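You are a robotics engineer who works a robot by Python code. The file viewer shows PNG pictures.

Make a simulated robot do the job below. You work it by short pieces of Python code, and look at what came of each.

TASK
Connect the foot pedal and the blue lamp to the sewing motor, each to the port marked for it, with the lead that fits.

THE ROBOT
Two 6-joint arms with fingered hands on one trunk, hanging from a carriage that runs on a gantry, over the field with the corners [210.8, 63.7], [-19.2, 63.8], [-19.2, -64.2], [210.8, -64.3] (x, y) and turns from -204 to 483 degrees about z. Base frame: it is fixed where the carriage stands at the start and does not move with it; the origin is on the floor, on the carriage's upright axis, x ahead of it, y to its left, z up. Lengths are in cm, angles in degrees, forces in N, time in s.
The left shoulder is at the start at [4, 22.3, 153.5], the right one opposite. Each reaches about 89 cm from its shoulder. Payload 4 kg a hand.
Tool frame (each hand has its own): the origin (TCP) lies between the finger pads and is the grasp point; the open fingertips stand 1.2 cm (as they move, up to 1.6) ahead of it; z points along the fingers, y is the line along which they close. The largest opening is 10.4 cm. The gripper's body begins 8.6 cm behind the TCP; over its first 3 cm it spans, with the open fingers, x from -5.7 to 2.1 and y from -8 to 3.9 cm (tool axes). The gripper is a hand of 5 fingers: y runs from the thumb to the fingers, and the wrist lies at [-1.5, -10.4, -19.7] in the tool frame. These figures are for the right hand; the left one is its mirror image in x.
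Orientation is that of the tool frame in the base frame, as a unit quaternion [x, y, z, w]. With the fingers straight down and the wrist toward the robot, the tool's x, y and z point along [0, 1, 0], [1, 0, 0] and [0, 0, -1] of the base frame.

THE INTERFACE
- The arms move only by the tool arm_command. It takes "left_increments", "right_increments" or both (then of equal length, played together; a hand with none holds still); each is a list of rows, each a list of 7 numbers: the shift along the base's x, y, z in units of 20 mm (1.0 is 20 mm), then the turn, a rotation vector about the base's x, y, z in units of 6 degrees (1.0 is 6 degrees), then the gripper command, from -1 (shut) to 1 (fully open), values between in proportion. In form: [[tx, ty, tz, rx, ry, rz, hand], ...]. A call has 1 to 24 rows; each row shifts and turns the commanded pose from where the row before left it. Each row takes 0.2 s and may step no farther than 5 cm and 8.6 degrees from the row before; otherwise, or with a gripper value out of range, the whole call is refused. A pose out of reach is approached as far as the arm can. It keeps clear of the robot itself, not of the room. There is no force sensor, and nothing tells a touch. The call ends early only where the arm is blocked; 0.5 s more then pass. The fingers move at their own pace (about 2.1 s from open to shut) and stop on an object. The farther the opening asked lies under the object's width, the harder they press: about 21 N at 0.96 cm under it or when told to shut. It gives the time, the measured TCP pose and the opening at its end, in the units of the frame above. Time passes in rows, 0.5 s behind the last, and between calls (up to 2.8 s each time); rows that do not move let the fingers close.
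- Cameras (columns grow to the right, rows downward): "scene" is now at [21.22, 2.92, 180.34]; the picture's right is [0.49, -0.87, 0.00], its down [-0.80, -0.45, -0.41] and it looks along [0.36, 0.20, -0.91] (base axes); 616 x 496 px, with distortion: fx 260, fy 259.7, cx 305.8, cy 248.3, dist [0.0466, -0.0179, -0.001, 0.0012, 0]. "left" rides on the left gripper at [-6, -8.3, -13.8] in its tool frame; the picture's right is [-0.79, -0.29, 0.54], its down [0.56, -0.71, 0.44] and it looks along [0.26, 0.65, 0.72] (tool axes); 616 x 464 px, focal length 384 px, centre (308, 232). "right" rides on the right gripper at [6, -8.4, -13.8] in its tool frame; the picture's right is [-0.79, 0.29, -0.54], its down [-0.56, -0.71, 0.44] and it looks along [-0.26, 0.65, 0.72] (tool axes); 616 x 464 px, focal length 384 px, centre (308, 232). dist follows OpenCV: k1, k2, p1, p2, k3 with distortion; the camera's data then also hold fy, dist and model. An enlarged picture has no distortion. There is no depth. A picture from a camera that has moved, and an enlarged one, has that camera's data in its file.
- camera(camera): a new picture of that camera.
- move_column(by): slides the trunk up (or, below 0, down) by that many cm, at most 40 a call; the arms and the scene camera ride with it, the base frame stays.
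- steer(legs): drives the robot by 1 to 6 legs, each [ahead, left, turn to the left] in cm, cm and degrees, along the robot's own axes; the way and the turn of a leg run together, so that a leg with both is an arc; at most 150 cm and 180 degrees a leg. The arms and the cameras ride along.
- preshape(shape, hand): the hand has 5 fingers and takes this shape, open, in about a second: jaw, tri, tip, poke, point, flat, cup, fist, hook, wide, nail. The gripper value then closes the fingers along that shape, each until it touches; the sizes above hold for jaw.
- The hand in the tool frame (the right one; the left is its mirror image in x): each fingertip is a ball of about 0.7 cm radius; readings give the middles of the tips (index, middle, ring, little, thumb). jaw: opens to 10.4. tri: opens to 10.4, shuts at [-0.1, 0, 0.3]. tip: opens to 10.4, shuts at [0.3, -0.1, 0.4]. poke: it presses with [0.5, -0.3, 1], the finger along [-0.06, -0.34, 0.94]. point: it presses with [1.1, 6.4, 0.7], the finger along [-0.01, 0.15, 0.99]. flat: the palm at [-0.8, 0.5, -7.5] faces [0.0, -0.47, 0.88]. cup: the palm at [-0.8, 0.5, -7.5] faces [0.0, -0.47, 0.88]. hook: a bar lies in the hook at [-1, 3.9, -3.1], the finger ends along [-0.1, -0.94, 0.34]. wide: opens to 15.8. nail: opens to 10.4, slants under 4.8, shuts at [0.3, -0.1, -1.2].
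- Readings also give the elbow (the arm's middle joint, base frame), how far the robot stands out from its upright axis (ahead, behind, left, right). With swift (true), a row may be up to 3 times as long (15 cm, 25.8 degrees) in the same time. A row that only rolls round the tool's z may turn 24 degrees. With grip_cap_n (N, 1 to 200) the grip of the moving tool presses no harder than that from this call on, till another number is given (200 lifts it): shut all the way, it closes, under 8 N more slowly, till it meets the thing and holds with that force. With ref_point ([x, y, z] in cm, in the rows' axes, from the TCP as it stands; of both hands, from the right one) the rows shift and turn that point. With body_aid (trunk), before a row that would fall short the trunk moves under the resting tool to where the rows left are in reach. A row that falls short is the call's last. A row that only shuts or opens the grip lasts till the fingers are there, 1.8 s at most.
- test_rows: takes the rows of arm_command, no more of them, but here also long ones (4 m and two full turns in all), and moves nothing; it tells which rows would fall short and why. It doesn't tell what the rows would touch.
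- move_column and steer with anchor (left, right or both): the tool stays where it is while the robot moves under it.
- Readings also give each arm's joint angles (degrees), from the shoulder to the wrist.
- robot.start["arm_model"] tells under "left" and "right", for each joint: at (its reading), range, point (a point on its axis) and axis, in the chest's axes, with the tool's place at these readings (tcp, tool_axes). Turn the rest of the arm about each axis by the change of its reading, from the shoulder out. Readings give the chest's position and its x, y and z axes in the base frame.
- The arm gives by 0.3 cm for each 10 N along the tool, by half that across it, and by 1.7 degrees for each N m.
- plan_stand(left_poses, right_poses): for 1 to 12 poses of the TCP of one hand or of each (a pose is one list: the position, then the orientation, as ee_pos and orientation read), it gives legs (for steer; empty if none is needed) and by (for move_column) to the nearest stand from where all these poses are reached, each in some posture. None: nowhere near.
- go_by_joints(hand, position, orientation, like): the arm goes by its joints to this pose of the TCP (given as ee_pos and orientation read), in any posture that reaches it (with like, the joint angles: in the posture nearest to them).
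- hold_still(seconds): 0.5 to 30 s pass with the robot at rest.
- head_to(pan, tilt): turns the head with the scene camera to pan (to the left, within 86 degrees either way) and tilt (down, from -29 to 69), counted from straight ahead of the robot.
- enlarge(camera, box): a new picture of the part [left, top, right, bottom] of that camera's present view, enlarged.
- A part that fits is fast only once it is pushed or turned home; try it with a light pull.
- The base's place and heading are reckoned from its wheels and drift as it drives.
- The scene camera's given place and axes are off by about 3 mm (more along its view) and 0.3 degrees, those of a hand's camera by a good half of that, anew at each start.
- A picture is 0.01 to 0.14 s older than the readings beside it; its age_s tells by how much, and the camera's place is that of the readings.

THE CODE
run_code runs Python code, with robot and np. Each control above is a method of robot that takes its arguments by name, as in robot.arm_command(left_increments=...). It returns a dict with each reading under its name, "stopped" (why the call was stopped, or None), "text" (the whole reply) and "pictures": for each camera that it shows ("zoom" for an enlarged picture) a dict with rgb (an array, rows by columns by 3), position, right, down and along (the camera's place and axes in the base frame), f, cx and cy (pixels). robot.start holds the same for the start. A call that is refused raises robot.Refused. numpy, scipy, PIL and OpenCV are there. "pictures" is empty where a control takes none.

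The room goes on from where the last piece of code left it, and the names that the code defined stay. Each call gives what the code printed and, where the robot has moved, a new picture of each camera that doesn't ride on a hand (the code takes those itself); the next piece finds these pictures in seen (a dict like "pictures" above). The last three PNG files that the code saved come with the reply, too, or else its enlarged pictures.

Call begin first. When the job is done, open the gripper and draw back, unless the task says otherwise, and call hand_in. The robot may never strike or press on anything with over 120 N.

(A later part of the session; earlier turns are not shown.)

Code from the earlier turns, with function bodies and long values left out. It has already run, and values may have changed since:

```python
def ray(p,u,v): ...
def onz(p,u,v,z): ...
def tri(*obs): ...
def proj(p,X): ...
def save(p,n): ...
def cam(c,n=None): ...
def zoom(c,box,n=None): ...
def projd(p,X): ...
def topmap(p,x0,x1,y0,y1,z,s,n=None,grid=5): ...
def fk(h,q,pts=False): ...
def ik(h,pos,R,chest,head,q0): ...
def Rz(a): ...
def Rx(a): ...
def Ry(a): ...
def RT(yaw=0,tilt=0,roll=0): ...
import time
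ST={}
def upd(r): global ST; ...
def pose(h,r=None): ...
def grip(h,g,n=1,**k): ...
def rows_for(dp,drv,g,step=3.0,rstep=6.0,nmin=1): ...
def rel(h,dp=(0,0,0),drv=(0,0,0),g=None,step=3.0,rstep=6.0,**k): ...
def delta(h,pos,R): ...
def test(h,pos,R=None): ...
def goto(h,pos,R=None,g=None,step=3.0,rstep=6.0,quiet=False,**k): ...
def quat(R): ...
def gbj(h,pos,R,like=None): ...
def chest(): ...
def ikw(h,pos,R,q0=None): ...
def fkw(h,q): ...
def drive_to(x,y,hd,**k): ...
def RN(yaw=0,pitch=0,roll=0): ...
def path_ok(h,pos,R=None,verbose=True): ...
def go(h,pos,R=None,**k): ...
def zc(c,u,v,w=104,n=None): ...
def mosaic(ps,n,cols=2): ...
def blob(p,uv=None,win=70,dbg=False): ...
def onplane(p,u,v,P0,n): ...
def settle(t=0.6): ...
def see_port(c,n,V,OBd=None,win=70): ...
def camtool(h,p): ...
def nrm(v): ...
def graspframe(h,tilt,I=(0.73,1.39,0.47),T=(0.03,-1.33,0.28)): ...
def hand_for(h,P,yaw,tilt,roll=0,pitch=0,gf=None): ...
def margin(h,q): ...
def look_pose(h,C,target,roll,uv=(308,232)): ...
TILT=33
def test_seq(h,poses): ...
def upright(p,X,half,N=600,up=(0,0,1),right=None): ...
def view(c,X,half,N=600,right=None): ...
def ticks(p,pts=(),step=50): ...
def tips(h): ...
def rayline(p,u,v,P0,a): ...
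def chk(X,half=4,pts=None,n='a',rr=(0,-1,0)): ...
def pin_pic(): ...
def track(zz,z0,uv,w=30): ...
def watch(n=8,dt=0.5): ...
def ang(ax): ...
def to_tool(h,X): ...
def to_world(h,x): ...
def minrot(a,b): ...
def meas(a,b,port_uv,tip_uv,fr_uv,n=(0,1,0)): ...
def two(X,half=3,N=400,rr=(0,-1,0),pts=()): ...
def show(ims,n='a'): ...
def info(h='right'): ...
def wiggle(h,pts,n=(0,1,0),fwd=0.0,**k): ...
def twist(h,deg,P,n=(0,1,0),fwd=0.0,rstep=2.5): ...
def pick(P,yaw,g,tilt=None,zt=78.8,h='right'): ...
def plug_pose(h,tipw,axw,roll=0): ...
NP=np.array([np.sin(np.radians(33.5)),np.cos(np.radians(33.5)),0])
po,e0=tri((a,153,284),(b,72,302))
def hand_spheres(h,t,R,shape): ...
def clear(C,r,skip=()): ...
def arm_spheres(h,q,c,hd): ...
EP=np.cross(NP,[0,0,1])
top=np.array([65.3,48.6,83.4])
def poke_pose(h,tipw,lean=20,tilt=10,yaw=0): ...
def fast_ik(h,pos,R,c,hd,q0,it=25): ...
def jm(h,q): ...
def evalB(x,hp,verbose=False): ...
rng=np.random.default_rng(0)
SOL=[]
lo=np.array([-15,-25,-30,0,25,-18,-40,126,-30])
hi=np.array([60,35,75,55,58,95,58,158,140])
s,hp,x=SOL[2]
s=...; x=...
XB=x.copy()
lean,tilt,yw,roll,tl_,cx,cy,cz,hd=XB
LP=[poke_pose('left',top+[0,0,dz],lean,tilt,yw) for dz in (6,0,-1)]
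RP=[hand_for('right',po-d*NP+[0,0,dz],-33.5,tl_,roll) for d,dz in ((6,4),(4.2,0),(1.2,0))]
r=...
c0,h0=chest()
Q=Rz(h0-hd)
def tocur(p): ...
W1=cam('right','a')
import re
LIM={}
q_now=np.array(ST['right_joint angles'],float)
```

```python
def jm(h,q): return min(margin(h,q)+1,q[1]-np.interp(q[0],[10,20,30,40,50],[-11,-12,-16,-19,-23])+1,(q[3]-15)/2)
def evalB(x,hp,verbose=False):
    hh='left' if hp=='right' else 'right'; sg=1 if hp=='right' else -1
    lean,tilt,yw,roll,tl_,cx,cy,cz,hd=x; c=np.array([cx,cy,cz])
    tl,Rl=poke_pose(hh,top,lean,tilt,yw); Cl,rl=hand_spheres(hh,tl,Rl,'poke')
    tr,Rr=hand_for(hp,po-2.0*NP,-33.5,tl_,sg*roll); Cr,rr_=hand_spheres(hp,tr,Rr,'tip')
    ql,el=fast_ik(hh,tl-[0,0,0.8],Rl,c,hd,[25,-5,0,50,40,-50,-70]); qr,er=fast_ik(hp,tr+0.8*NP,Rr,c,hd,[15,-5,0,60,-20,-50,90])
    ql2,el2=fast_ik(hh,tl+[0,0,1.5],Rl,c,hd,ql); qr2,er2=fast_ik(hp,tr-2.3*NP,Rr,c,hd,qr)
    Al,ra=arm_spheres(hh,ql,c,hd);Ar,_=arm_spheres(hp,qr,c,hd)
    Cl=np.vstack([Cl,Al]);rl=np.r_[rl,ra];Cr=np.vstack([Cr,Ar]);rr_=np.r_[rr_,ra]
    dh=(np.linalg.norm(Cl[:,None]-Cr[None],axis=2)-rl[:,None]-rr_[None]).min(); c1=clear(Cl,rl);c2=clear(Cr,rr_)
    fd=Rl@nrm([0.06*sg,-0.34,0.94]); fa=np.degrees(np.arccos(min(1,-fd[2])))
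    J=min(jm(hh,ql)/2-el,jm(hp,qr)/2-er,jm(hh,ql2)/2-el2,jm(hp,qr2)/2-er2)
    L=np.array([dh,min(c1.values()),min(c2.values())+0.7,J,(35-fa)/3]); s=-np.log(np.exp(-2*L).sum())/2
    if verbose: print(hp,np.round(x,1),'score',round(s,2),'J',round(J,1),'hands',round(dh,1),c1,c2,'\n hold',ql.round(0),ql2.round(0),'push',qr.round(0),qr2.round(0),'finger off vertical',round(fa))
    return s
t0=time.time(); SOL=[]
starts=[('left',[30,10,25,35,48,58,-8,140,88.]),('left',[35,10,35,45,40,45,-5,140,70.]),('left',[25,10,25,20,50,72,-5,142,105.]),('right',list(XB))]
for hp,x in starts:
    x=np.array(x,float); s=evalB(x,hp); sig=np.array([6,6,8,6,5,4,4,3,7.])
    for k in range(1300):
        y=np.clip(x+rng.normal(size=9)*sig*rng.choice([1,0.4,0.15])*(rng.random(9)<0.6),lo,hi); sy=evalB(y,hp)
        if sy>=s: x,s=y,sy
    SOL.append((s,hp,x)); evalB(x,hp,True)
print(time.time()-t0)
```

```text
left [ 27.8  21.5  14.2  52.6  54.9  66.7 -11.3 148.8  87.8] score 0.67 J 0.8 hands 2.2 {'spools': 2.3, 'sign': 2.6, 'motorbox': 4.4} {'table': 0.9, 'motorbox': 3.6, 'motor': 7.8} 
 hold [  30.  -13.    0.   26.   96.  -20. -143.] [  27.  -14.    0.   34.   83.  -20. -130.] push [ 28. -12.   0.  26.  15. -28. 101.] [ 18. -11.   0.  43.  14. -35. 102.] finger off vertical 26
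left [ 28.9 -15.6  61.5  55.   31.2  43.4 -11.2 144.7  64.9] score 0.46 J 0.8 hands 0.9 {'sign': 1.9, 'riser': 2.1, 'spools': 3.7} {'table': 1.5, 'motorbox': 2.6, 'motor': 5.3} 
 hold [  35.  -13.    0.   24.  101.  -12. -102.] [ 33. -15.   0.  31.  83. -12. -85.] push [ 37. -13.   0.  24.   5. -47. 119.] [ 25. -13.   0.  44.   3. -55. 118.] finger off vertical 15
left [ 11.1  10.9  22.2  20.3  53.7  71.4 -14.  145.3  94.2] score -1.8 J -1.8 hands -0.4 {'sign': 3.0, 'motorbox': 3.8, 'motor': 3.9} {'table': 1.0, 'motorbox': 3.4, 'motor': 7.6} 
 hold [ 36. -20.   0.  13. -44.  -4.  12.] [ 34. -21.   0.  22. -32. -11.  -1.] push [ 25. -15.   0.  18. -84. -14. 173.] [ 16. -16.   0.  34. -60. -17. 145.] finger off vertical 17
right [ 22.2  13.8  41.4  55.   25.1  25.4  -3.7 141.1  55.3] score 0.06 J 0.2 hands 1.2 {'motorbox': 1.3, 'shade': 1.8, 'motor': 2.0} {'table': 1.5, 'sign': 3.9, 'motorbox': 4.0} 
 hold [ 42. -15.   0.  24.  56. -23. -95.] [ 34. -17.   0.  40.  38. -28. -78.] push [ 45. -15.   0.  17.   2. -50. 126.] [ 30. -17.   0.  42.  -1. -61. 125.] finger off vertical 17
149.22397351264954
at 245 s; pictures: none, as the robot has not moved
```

```python
PED0=dict(port=po.copy(),n=NP.copy())
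go('right',(62,38,95),RN(-25,5))
t,R=hand_for('right',po-6*NP+[0,0,5],-33.5,TILT,15); go('right',t,R)
t,R=hand_for('right',po-4.1*NP+[0,0,1.6],-33.5,TILT,15); go('right',t,R,step=1.5); settle()
a,b=chk(po-2.4*NP,3.5,rr=-NP)
```

```text
right at [62.04 38.19 95.26] err [-0.04 -0.19 -0.26] [ 0.21  0.14 -0.01] q [-3.4, 32.3, 0.0, 100.3, 10.1, -59.5, 34.1]
right at [60.56 41.42 86.5 ] err [0.04 0.2  0.09] [-0.04  0.01 -0.03] q [17.7, 9.6, 0.0, 64.7, -22.1, -80.6, 151.7]
right at [61.71 43.21 83.04] err [-0.07 -0.    0.15] [-0.04  0.01 -0.03] q [23.4, 9.6, 0.0, 49.3, -23.5, -71.3, 154.7]
at 253 s; pictures: scene, a.png
```

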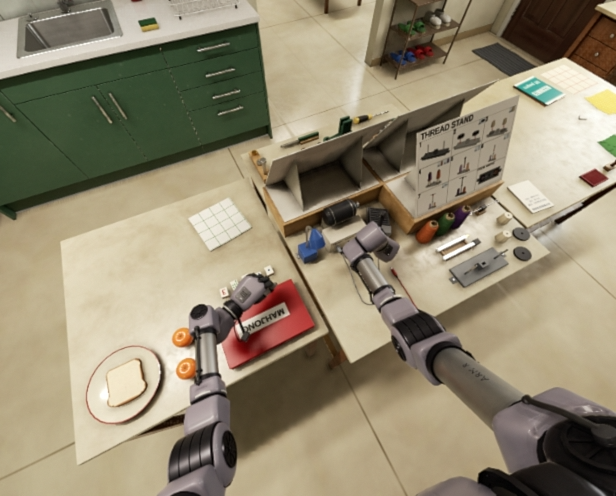

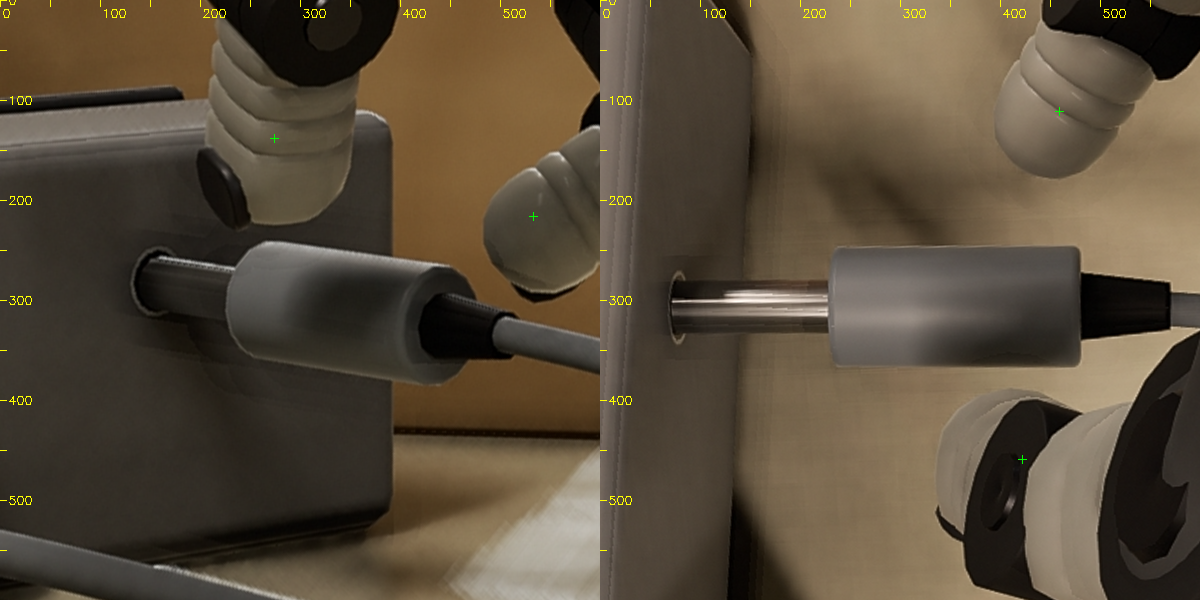

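```python
for yaw_,roll_ in [(-33.5,15),(-33.5,25),(-28,25)]:
    t,R=hand_for('right',po+np.array([1,3.3,0])-1.0*NP,yaw_,TILT,roll_); print(*ikw('right',t,R),clear(*hand_spheres('right',t,R,'tip')))
    c0,h0=chest(); print('  base +4:',*ik('right',t,R,c0+np.array([2,4,0]),h0,ST['right_joint angles']))
```

```text
[ 46.21  10.66   0.     4.96 -30.93 -48.59 163.42] 1.2432426492112447 {'motorbox': 0.4, 'motor': 3.0, 'table': 3.0}
  base +4: [ 30.58   9.53   0.    34.44 -25.39 -63.93 157.52] 2.5561251611532704e-14
[ 46.11  12.81   0.     7.51 -17.57 -45.85 155.38] 0.272143700108467 {'motorbox': 1.3, 'table': 2.6, 'motor': 3.2}
  base +4: [ 26.03  12.51   0.    44.77 -12.02 -63.88 152.46] 2.1381365287405563e-13
[ 43.12  13.48   0.    13.39 -14.67 -46.85 147.9 ] 3.759621568638543e-12 {'motorbox': 1.5, 'table': 2.6, 'motor': 3.4}
  base +4: [ 24.4   13.33   0.    47.23 -10.19 -62.59 146.55] 9.453364940136425e-13
at 253 s; pictures: none, as the robot has not moved
```

```python
t,R=hand_for('right',po-4.6*NP+[0,0,3.5],-33.5,TILT,27); go('right',t,R,step=1.5,rstep=3)
c0,h0=chest(); drive_to(c0[0]+0.5,c0[1]+5.5,h0,anchor='both'); print(ST['text'][:200]); print(pose('right')[0],pose('left')[0],ST['left_joint angles'],ST['right_joint angles'])
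t,R=hand_for('right',po-4.1*NP+[0,0,1.8],-33.5,TILT,27); go('right',t,R,step=1.5); settle()
a,b=chk(po-2.4*NP,3.5,rr=-NP)
```

```text
right at [61.34 42.95 85.23] err [ 0.06 -0.18 -0.12] [0.23 0.02 0.09] q [17.6, 14.0, 0.0, 65.0, -7.4, -75.2, 151.0]
(array([ 12.6 ,  -3.53, 140.53]), 88.49301639903298) [12.85, -3.86, 88.6]
clock: 255.9
left_ee_pos: [18.81, 45.53, 85.67]
left_orientation: [0.526, 0.753, 0.363, 0.156]
left_gripper_width: 0.0
left_shape: fist
left_fingertips: [[-0.74, -0.59, -5.77], [1.01, -0.68, -5.85], [
[61.58 42.71 85.13] [18.81 45.53 85.67] [9.3, -9.4, 0.0, 68.7, 79.3, -59.5, -108.1] [6.6, 15.9, 0.0, 79.1, -5.1, -78.8, 152.8]
right at [61.53 43.28 83.45] err [ 0.14 -0.09 -0.04] [0.23 0.02 0.09] q [8.0, 15.2, 0.0, 74.2, -5.9, -75.3, 153.0]
at 257 s; pictures: scene, a.png
```

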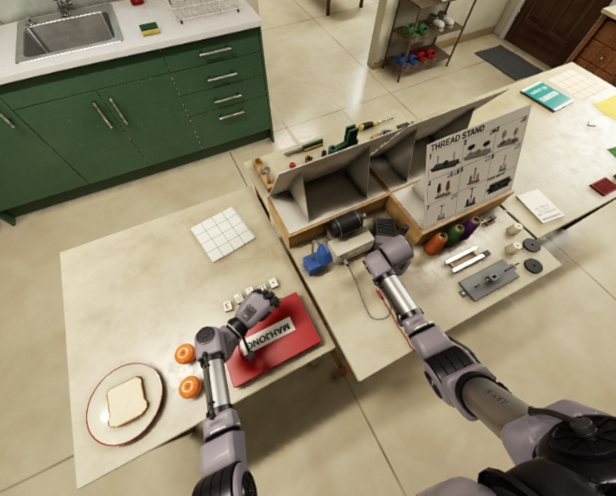

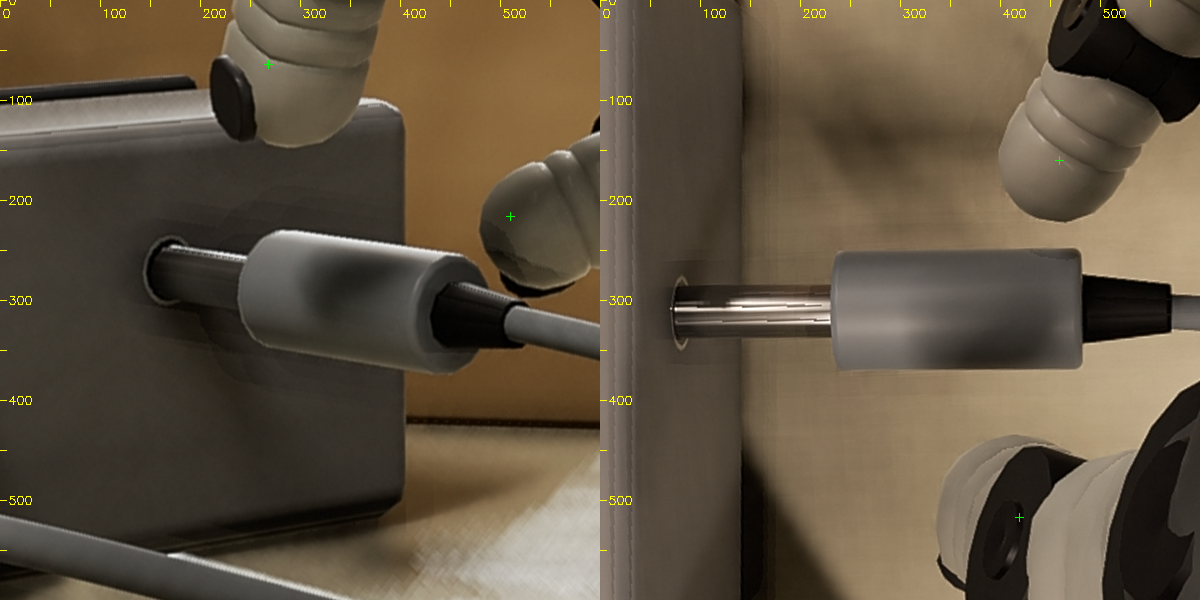

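```python
po,e0=tri((a,167,270),(b,81,312)); rear,e1=tri((a,453,314),(b,482,309)); ax=nrm(po-rear); print(po,rear,e0,e1,np.linalg.norm(po-rear),ang(ax))
PED0=dict(port=po.copy(),n=NP.copy())
Pg=rear+ax*0.7
upv=np.array([0,0,1.])*np.cos(np.radians(27))+EP*np.sin(np.radians(27))
M=tips('right')[[0,4]].mean(0); rel('right',Pg+1.9*upv-M,step=0.5)
M=tips('right')[[0,4]].mean(0); rel('right',Pg+0.05*upv-M,step=0.4); settle(0.5); print(tips('right')[[0,4]].mean(0)-Pg)
grip('right',-1,3); settle(); info(); print(ST['chest axes'][2])
rel('right',(0,0,0.1))
def pedview(n='m'):
    V=cam('right'); return topmap(V,58,78,40,60,83.3,22,n,grid=2)
ims=[pedview(None)]; X=po-2.2*NP; two_=two(X,3.3,440,rr=-NP)
rel('right',NP*1.6,step=0.2); settle(0.5); info(); print(ST['chest axes'][2])
ims+=two_+[pedview(None)]+two(X+1.2*NP,3.3,440,rr=-NP)
mosaic(ims,'a',3)
```

```text
[64.29 47.05 81.63] [61.73 43.12 81.49] [0.16 0.16] [0.16 0.16] 4.695710899117183 (np.float64(-33.072254376915566), np.float64(1.6857885797550358))
[ 0.05  0.08 -0.06]
[61.91 43.29 81.38] w 0.9 [0.63, 0.72, 0.33] [-0.24, -1.26, 0.15] [61.93 43.7  81.4 ]
[-0.0001, 0.0002, 1.0]
[62.5  44.36 81.57] w 0.97 [0.63, 0.72, 0.33] [-0.06, -1.33, 0.15] [62.58 44.83 81.64]
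[0.0005, 0.0006, 1.0]
at 266 s; pictures: scene, a.png
```

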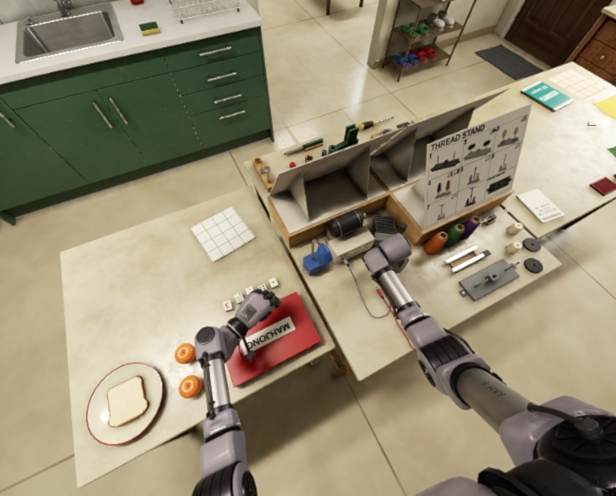

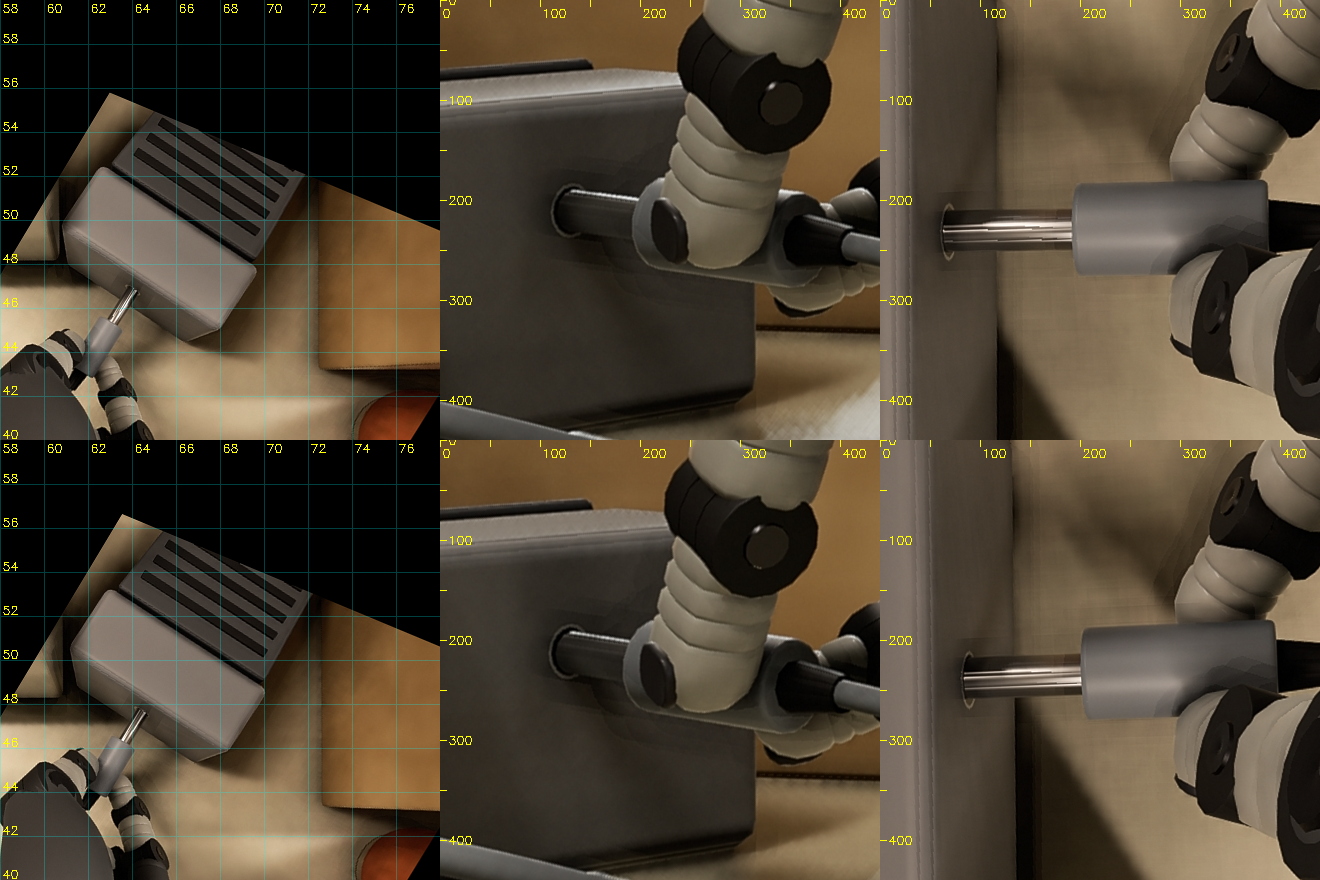

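```python
def pedlook(X,n='a'):
    s_=zc('scene',*projd(cam('scene'),np.array([69,54,80.])),103); 
    mosaic([topmap(s_,58,80,44,66,80.5,20,None,grid=2),pedview(None)]+two(X,3.3,440,rr=-NP),n,2)
rel('right',NP*0.9,step=0.2); settle(0.5); info(); print(ST['chest axes'][2])
pedlook(X+1.8*NP)
```

```text
[63.09 45.32 81.47] w 0.92 [0.64, 0.77, 0.3] [-0.06, -1.33, 0.15] [63.18 45.77 81.54]
[0.0004, 0.0003, 1.0]
at 268 s; pictures: scene, a.png
```

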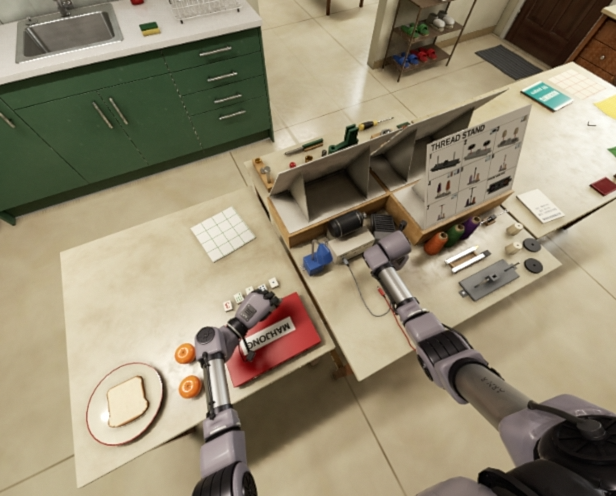

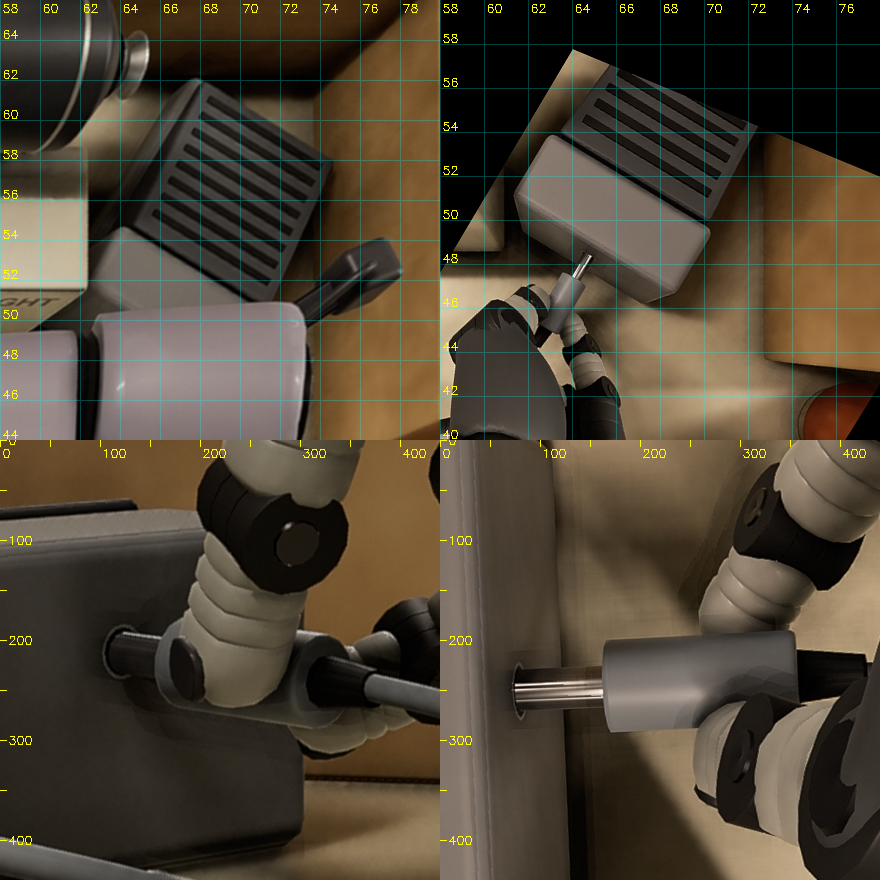

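```python
def follow(dyaw):
    global NP,EP
    M=tips('right')[[0,4]].mean(0); rel('right',(0,0,0),(0,0,dyaw),rstep=1,ref_point=[float(v) for v in M-pose('right')[0]])
    NP=Rz(dyaw)@NP; EP=np.cross(NP,[0,0,1])
follow(3)
rel('right',NP*0.8,step=0.15); settle(0.5); info(); print(ST['chest axes'][2])
X=tips('right')[[0,4]].mean(0)+NP*1.3
pedlook(X)
```

```text
[63.26 45.44 81.42] w 0.93 [0.64, 0.77, 0.3] [-0.08, -1.35, 0.21] [63.32 45.91 81.47]
[0.0013, 0.0013, 1.0]
at 271 s; pictures: scene, a.png
```

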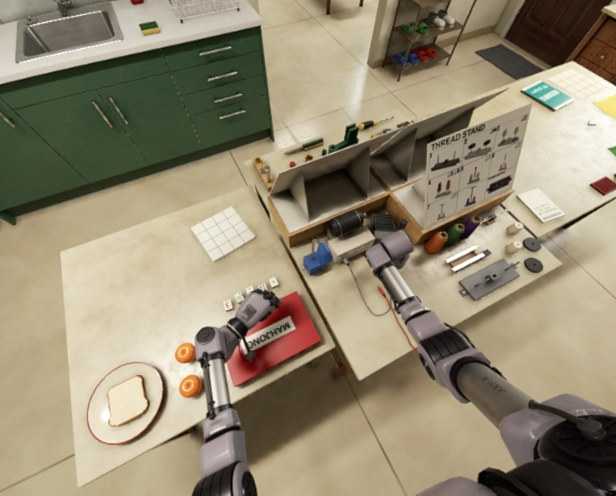

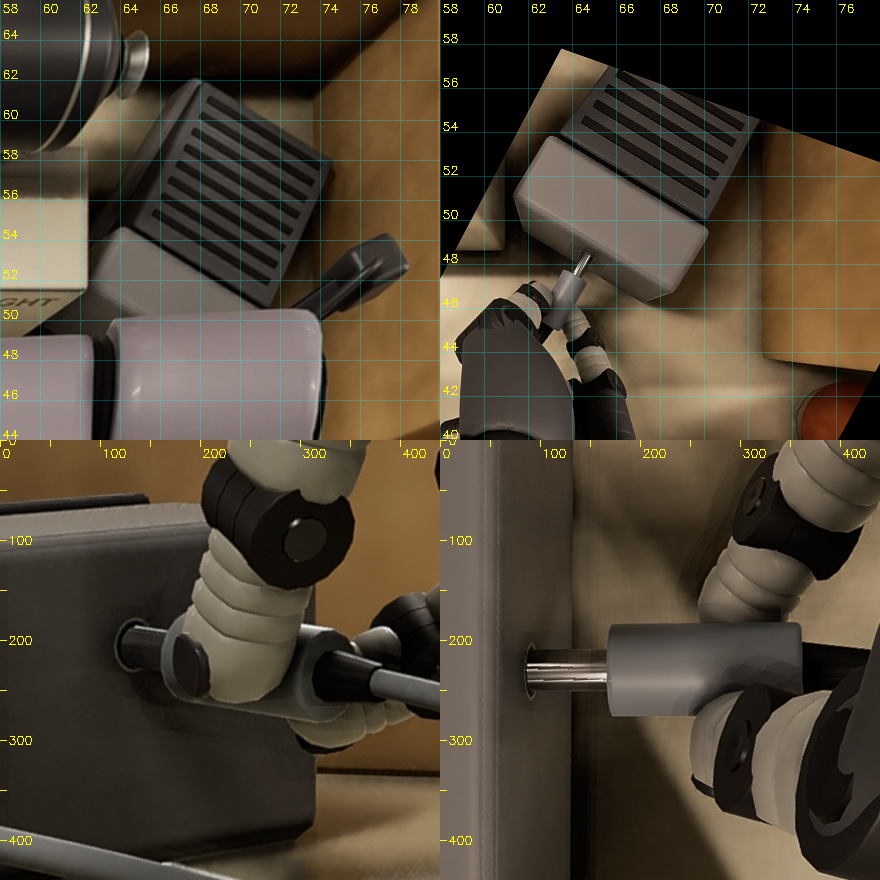

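```python
ims=[]
for i in range(3):
    wiggle('right',[(0,0.12),(0,0.12),(0,0),(0,-0.12),(0,-0.12)],NP,0.25); settle(0.5); info(); print(ST['chest axes'][2]); ims+=two(X,3.0,rr=-NP)
show(ims)
```

```text
[63.43 45.84 81.44] w 0.92 [0.64, 0.77, 0.3] [0.05, -1.3, 0.21] [63.55 46.32 81.5 ]
[0.001, 0.0012, 1.0]
[63.9  46.34 81.41] w 0.91 [0.65, 0.84, 0.45] [0.05, -1.3, 0.21] [64.05 46.85 81.4 ]
[0.0005, 0.0006, 1.0]
[63.86 46.31 81.37] w 0.91 [0.65, 0.84, 0.45] [0.05, -1.3, 0.21] [64.01 46.82 81.36]
[0.0005, 0.0011, 1.0]
at 276 s; pictures: scene, a.png
```

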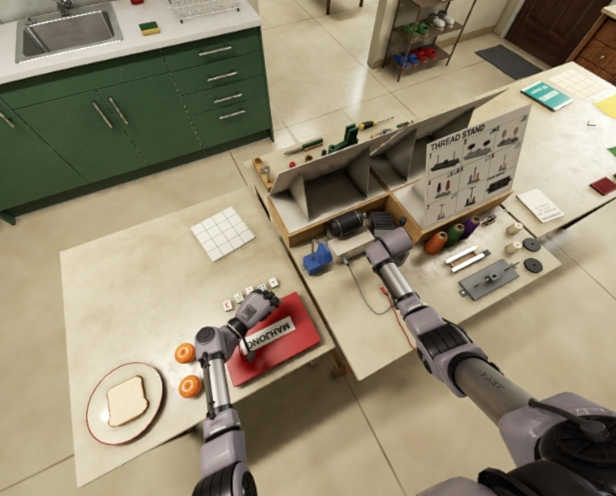

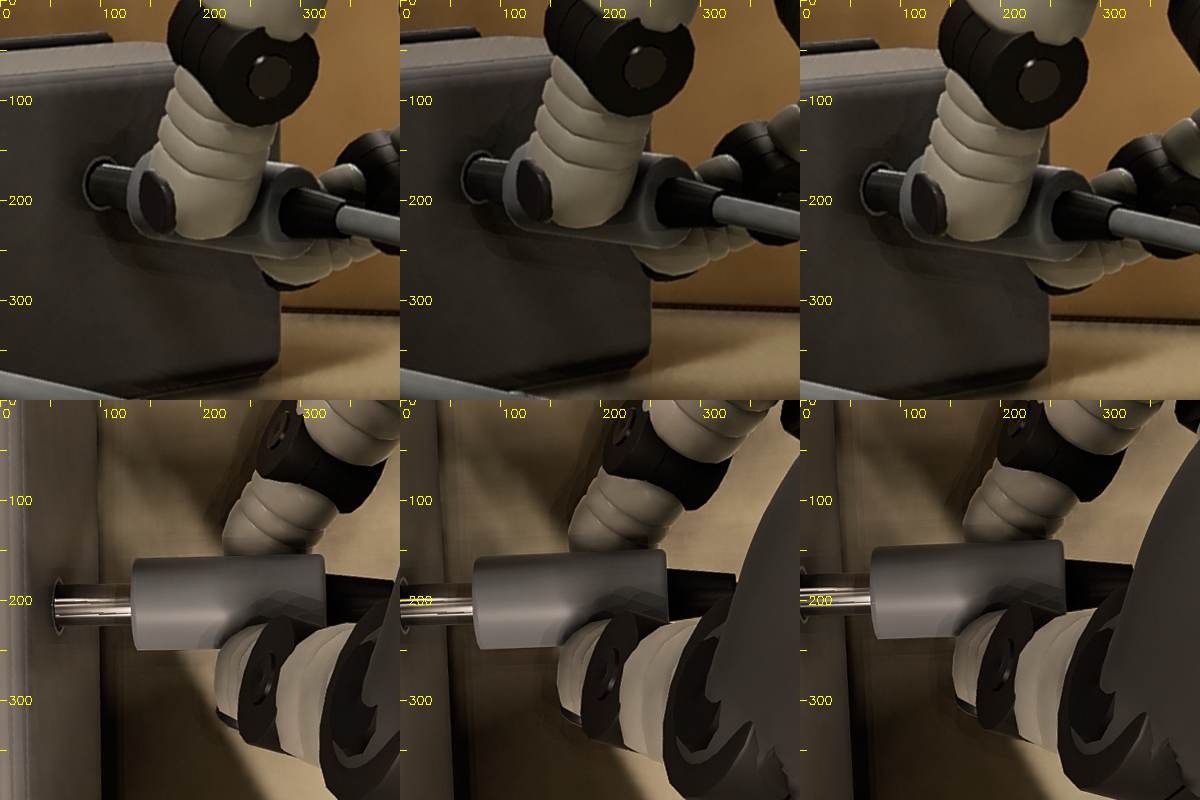

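```python
X=tips('right')[[0,4]].mean(0)+NP*1.5
pedlook(X)
print(cam('right')['position'],clear(*hand_spheres('right',*pose('right'),'tip')),ST['right_joint angles'])
```

```text
[63.87 45.69 98.73] {'table': 2.3, 'motorbox': 2.5, 'motor': 5.9} [16.0, 16.1, 0.0, 59.2, -5.0, -66.6, 148.3]
at 276 s; pictures: a.png
```

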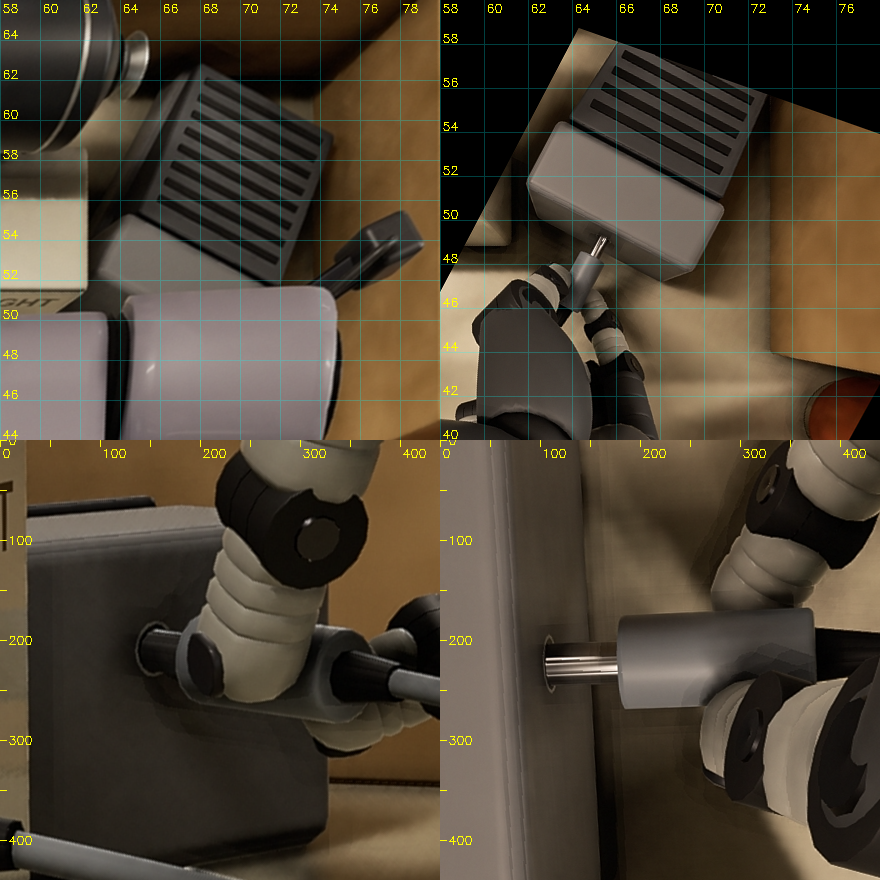

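```python
follow(3)
ims=[]
for i in range(3):
    rel('right',NP*0.3,step=0.1); settle(0.5); info(); print(ST['chest axes'][2]); ims+=two(X+0.4*NP,3.0,rr=-NP)
show(ims)
```

```text
[64.11 46.41 81.56] w 0.76 [0.6, 0.99, 0.41] [0.06, -1.27, 0.18] [64.27 46.84 81.52]
[0.0008, 0.0015, 1.0]
[64.25 46.59 81.44] w 0.87 [0.7, 0.83, 0.4] [-0.39, -1.17, 0.04] [64.26 46.91 81.41]
[0.0006, 0.0016, 1.0]
[64.32 46.78 81.14] w 0.93 [0.62, 0.81, 0.32] [-0.32, -1.08, 0.07] [64.35 47.06 81.11]
[0.0008, 0.0019, 1.0]
at 282 s; pictures: scene, a.png
```

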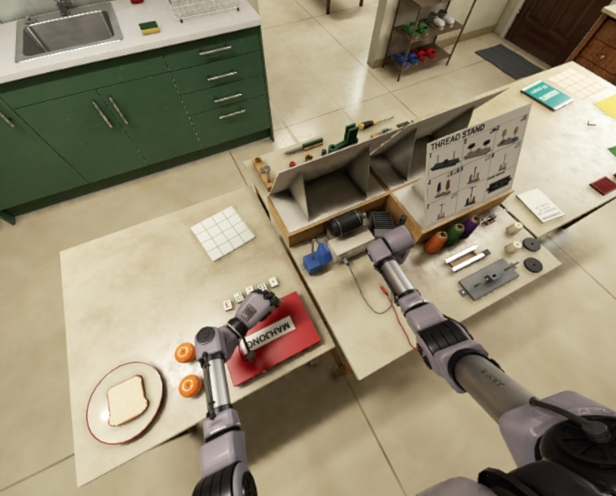

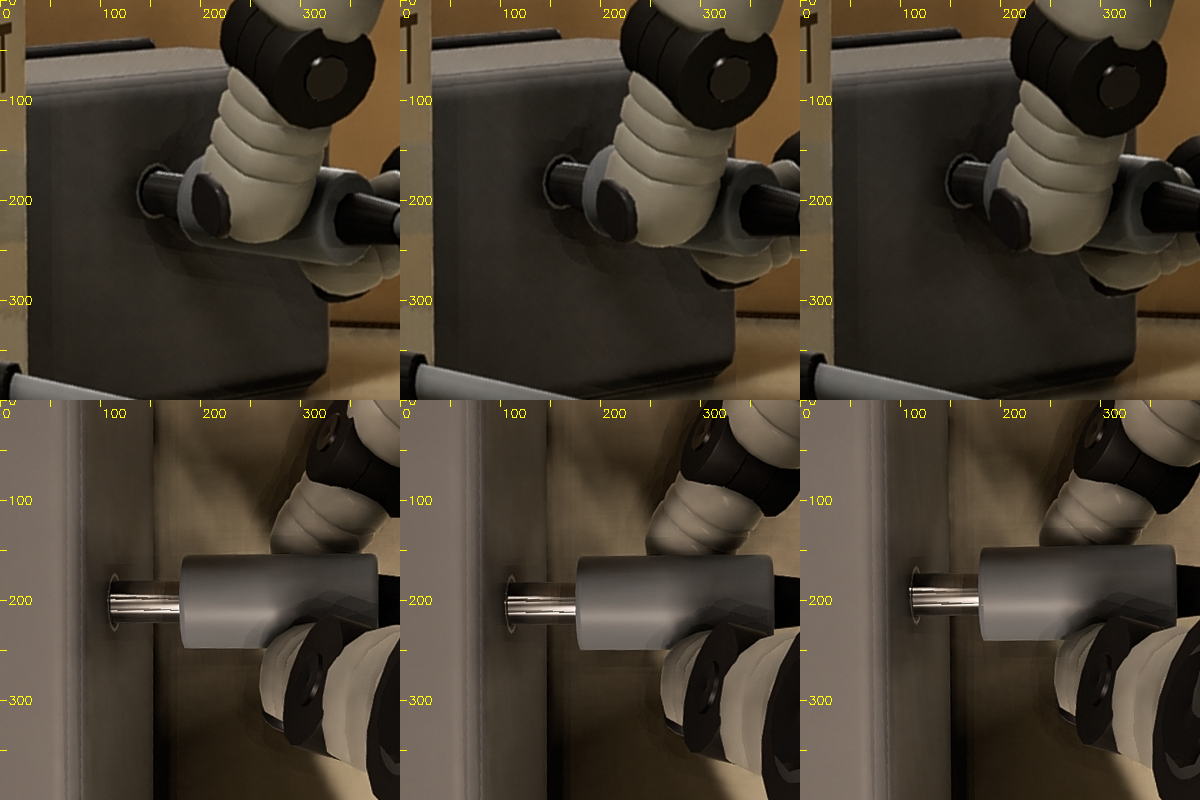

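```python
rel('right',-NP*0.9,step=0.3); print(ST['chest axes'][2]); grip('right',-0.5,2); settle(0.5); info()
rel('right',-NP*0.5+upv*0.4,step=0.4); settle(); info()
X=tips('right')[[0,4]].mean(0)+NP*1.5; X[2]=81.6
a,b=chk(X,3.2,rr=-NP)
```

```text
[0.0002, 0.0005, 1.0]
[64.22 46.82 81.55] w 2.81 [0.65, 1.96, 0.39] [-0.06, -2.05, 0.34] [64.41 47.22 81.4 ]
[63.98 46.33 81.83] w 2.81 [0.65, 1.96, 0.39] [-0.06, -2.05, 0.34] [64.17 46.73 81.68]
at 286 s; pictures: scene, a.png
```

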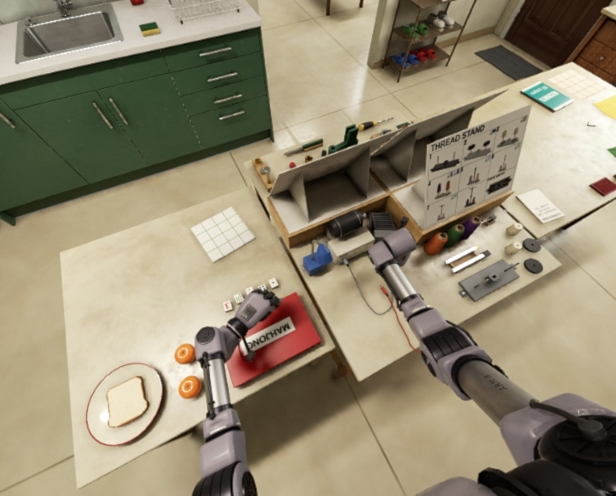

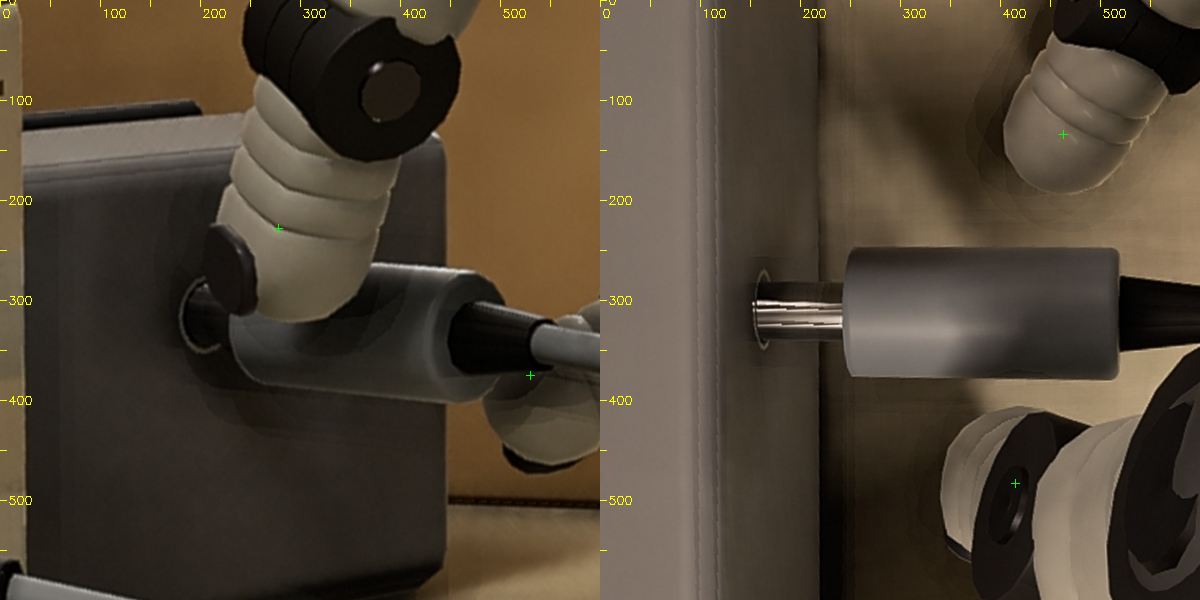

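```python
po,e0=tri((a,204,315),(b,163,310)); rear,e1=tri((a,472,337),(b,517,314)); ax=nrm(po-rear); print(po,rear,e0,e1,np.linalg.norm(po-rear),ang(ax),ang(NP))
upv=np.array([0,0,1.])*np.cos(np.radians(27))+EP*np.sin(np.radians(27))
Pg=rear-NP*0.55+0.15*upv
M=tips('right')[[0,4]].mean(0); rel('right',Pg-M,step=0.4); settle(0.5); M=tips('right')[[0,4]].mean(0); print(M-Pg)
grip('right',-0.96,3); settle(); info(); print(ST['chest axes'][2])
X=po-NP*2.4; ims=two(X,3.0,rr=-NP)
for i in range(2):
    rel('right',NP*0.4,step=0.1); settle(0.5); info(); print(ST['chest axes'][2]); ims+=two(X,3.0,rr=-NP)
show(ims)
```

```text
[65.51 49.4  81.35] [63.69 46.02 81.41] [0.1 0.1] [0.09 0.09] 3.8404783463331 (np.float64(-28.195577917603668), np.float64(-0.8797241416603676)) (np.float64(-27.5), np.float64(0.0))
[ 0.08 -0.06  0.07]
[63.23 44.97 81.81] w 0.55 [0.6, 0.72, 0.34] [-0.04, -0.97, 0.15] [63.37 45.34 81.79]
[0.0, -0.0001, 1.0]
[63.47 45.15 81.7 ] w 0.44 [0.6, 0.72, 0.34] [-0.22, -0.93, 0.24] [63.55 45.49 81.6 ]
[0.0002, 0.0005, 1.0]
[63.65 45.22 81.63] w 0.15 [0.61, 0.75, 0.4] [-0.18, -0.91, 0.3] [63.76 45.59 81.48]
[0.0005, 0.0011, 1.0]
at 294 s; pictures: scene, a.png
```

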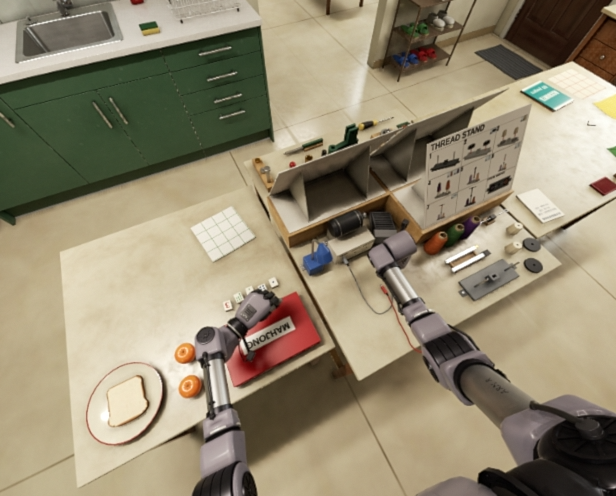

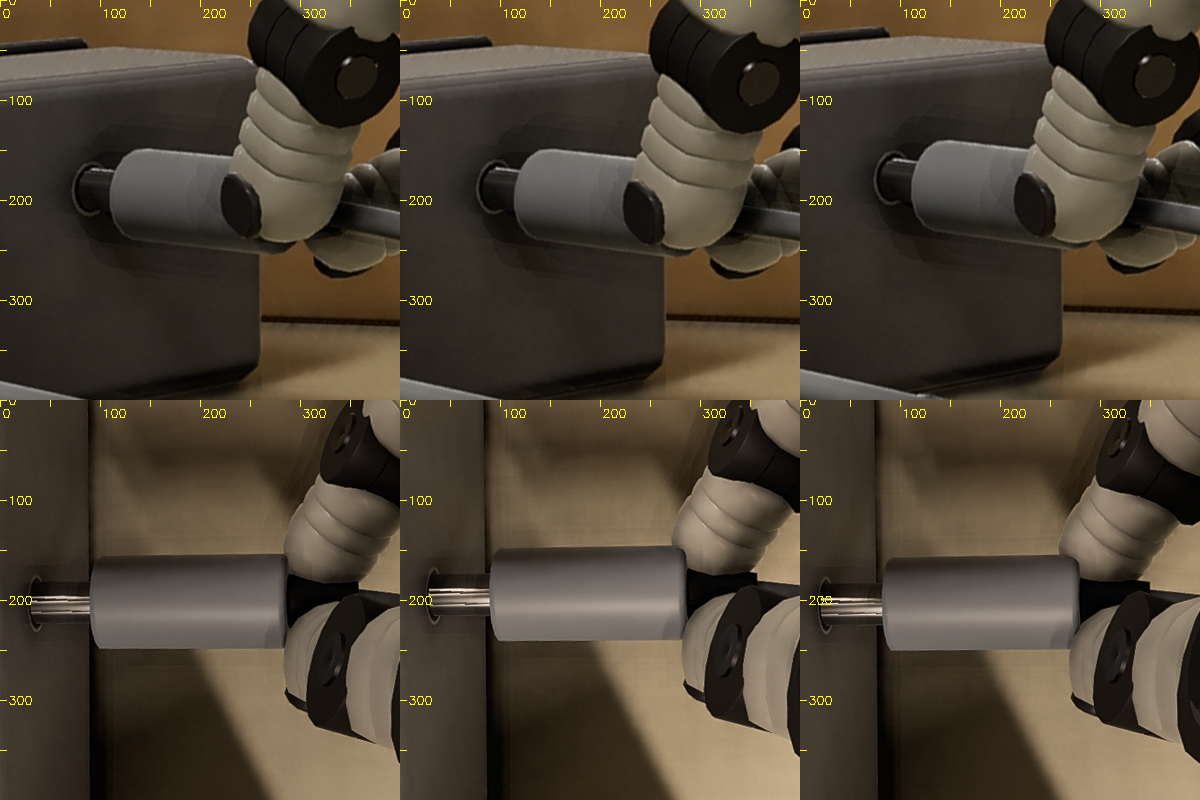

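```python
ims=[]
for i in range(3):
    rel('right',NP*0.3,step=0.1); settle(0.5); info(); print(ST['chest axes'][2]); ims+=two(X+0.4*NP,3.0,rr=-NP)
show(ims)
```

```text
[63.81 45.52 81.61] w 0.11 [0.58, 0.98, 0.52] [-0.28, -0.98, 0.29] [63.92 45.85 81.35]
[0.0005, 0.0011, 1.0]
[63.86 45.71 81.52] w 0.06 [0.58, 0.98, 0.52] [-0.53, -0.92, 0.3] [63.88 45.96 81.19]
[0.0006, 0.0013, 1.0]
[63.93 45.85 81.45] w 0.06 [0.58, 0.98, 0.52] [-0.53, -0.92, 0.3] [63.95 46.1  81.12]
[0.0007, 0.0015, 1.0]
at 298 s; pictures: scene, a.png
```

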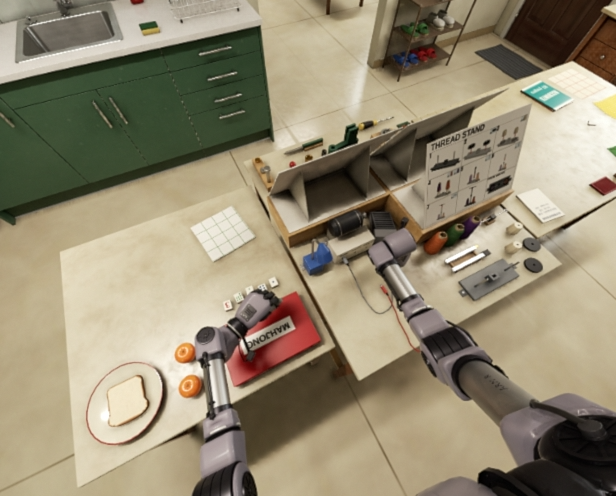

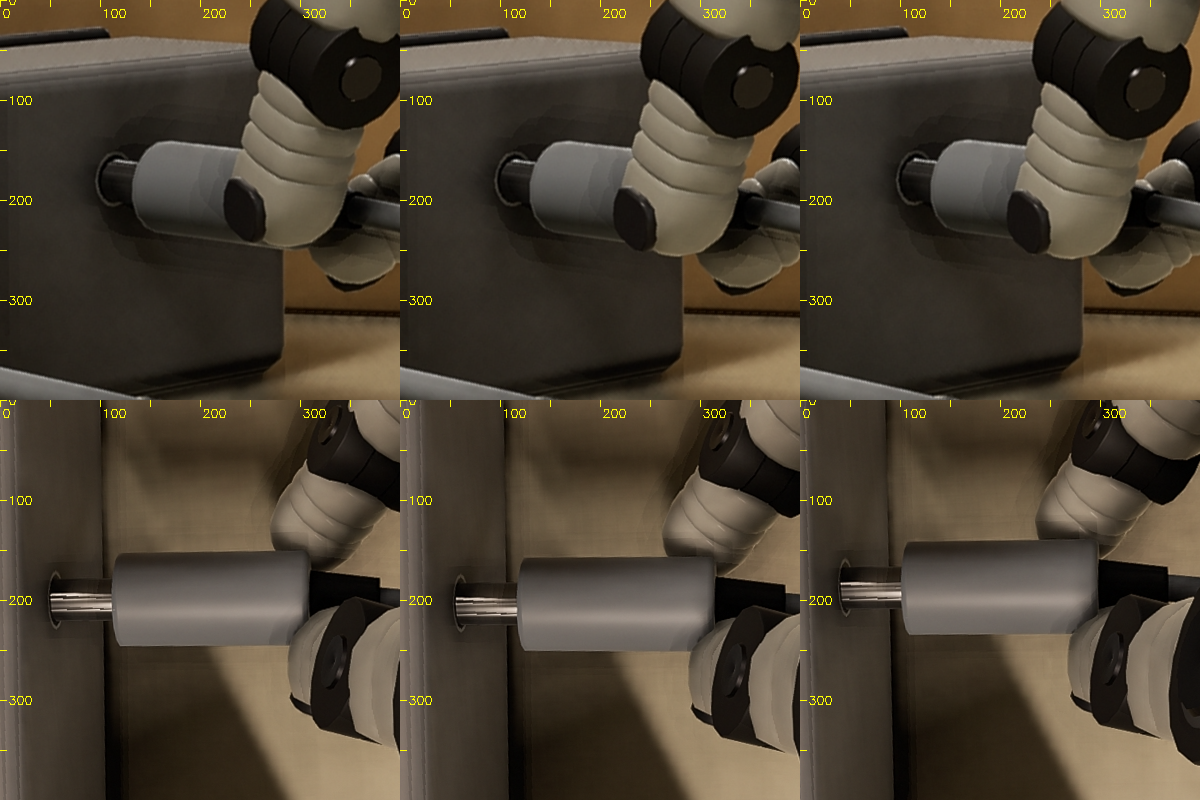

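```python
rel('right',-NP*0.9,step=0.3); grip('right',-0.55,2); settle(0.5); info()
Pg=rear-NP*0.5+0.15*upv
M=tips('right')[[0,4]].mean(0); rel('right',Pg-M,step=0.4); settle(0.5); M=tips('right')[[0,4]].mean(0); print(M-Pg)
grip('right',-1,3); settle(); info(); print(ST['chest axes'][2])
ims=two(X+0.4*NP,3.0,rr=-NP)
UP=np.array([0,0,1.])
for d,u in [(0.6,0.15),(0.4,0.16),(0.3,0.12)]:
    rel('right',NP*d+UP*u,step=0.1); settle(0.5); info(); print(ST['chest axes'][2]); ims+=two(X+0.4*NP,3.0,rr=-NP)
show(ims)
```

```text
[63.75 45.69 81.82] w 2.34 [0.75, 1.72, 0.38] [0.0, -1.97, 0.4] [63.96 46.2  81.72]
[-0.1   0.02 -0.23]
[63.31 45.03 81.41] w 0.3 [0.57, 0.27, 0.19] [-0.11, -0.25, -0.01] [63.49 45.19 81.42]
[0.0001, 0.0002, 1.0]
[63.7  45.52 81.51] w 0.09 [0.58, -0.17, 0.06] [-0.41, 0.42, -0.21] [63.85 45.44 81.54]
[0.0001, 0.0005, 1.0]
[63.8  45.57 81.66] w 0.02 [0.49, -0.32, 0.03] [-0.32, 0.48, -0.22] [63.92 45.5  81.72]
[0.0004, 0.001, 1.0]
[63.78 45.67 81.71] w 0.05 [0.49, -0.47, 0.0] [-0.32, 0.48, -0.22] [63.85 45.64 81.82]
[0.0006, 0.0015, 1.0]
at 311 s; pictures: scene, a.png
```

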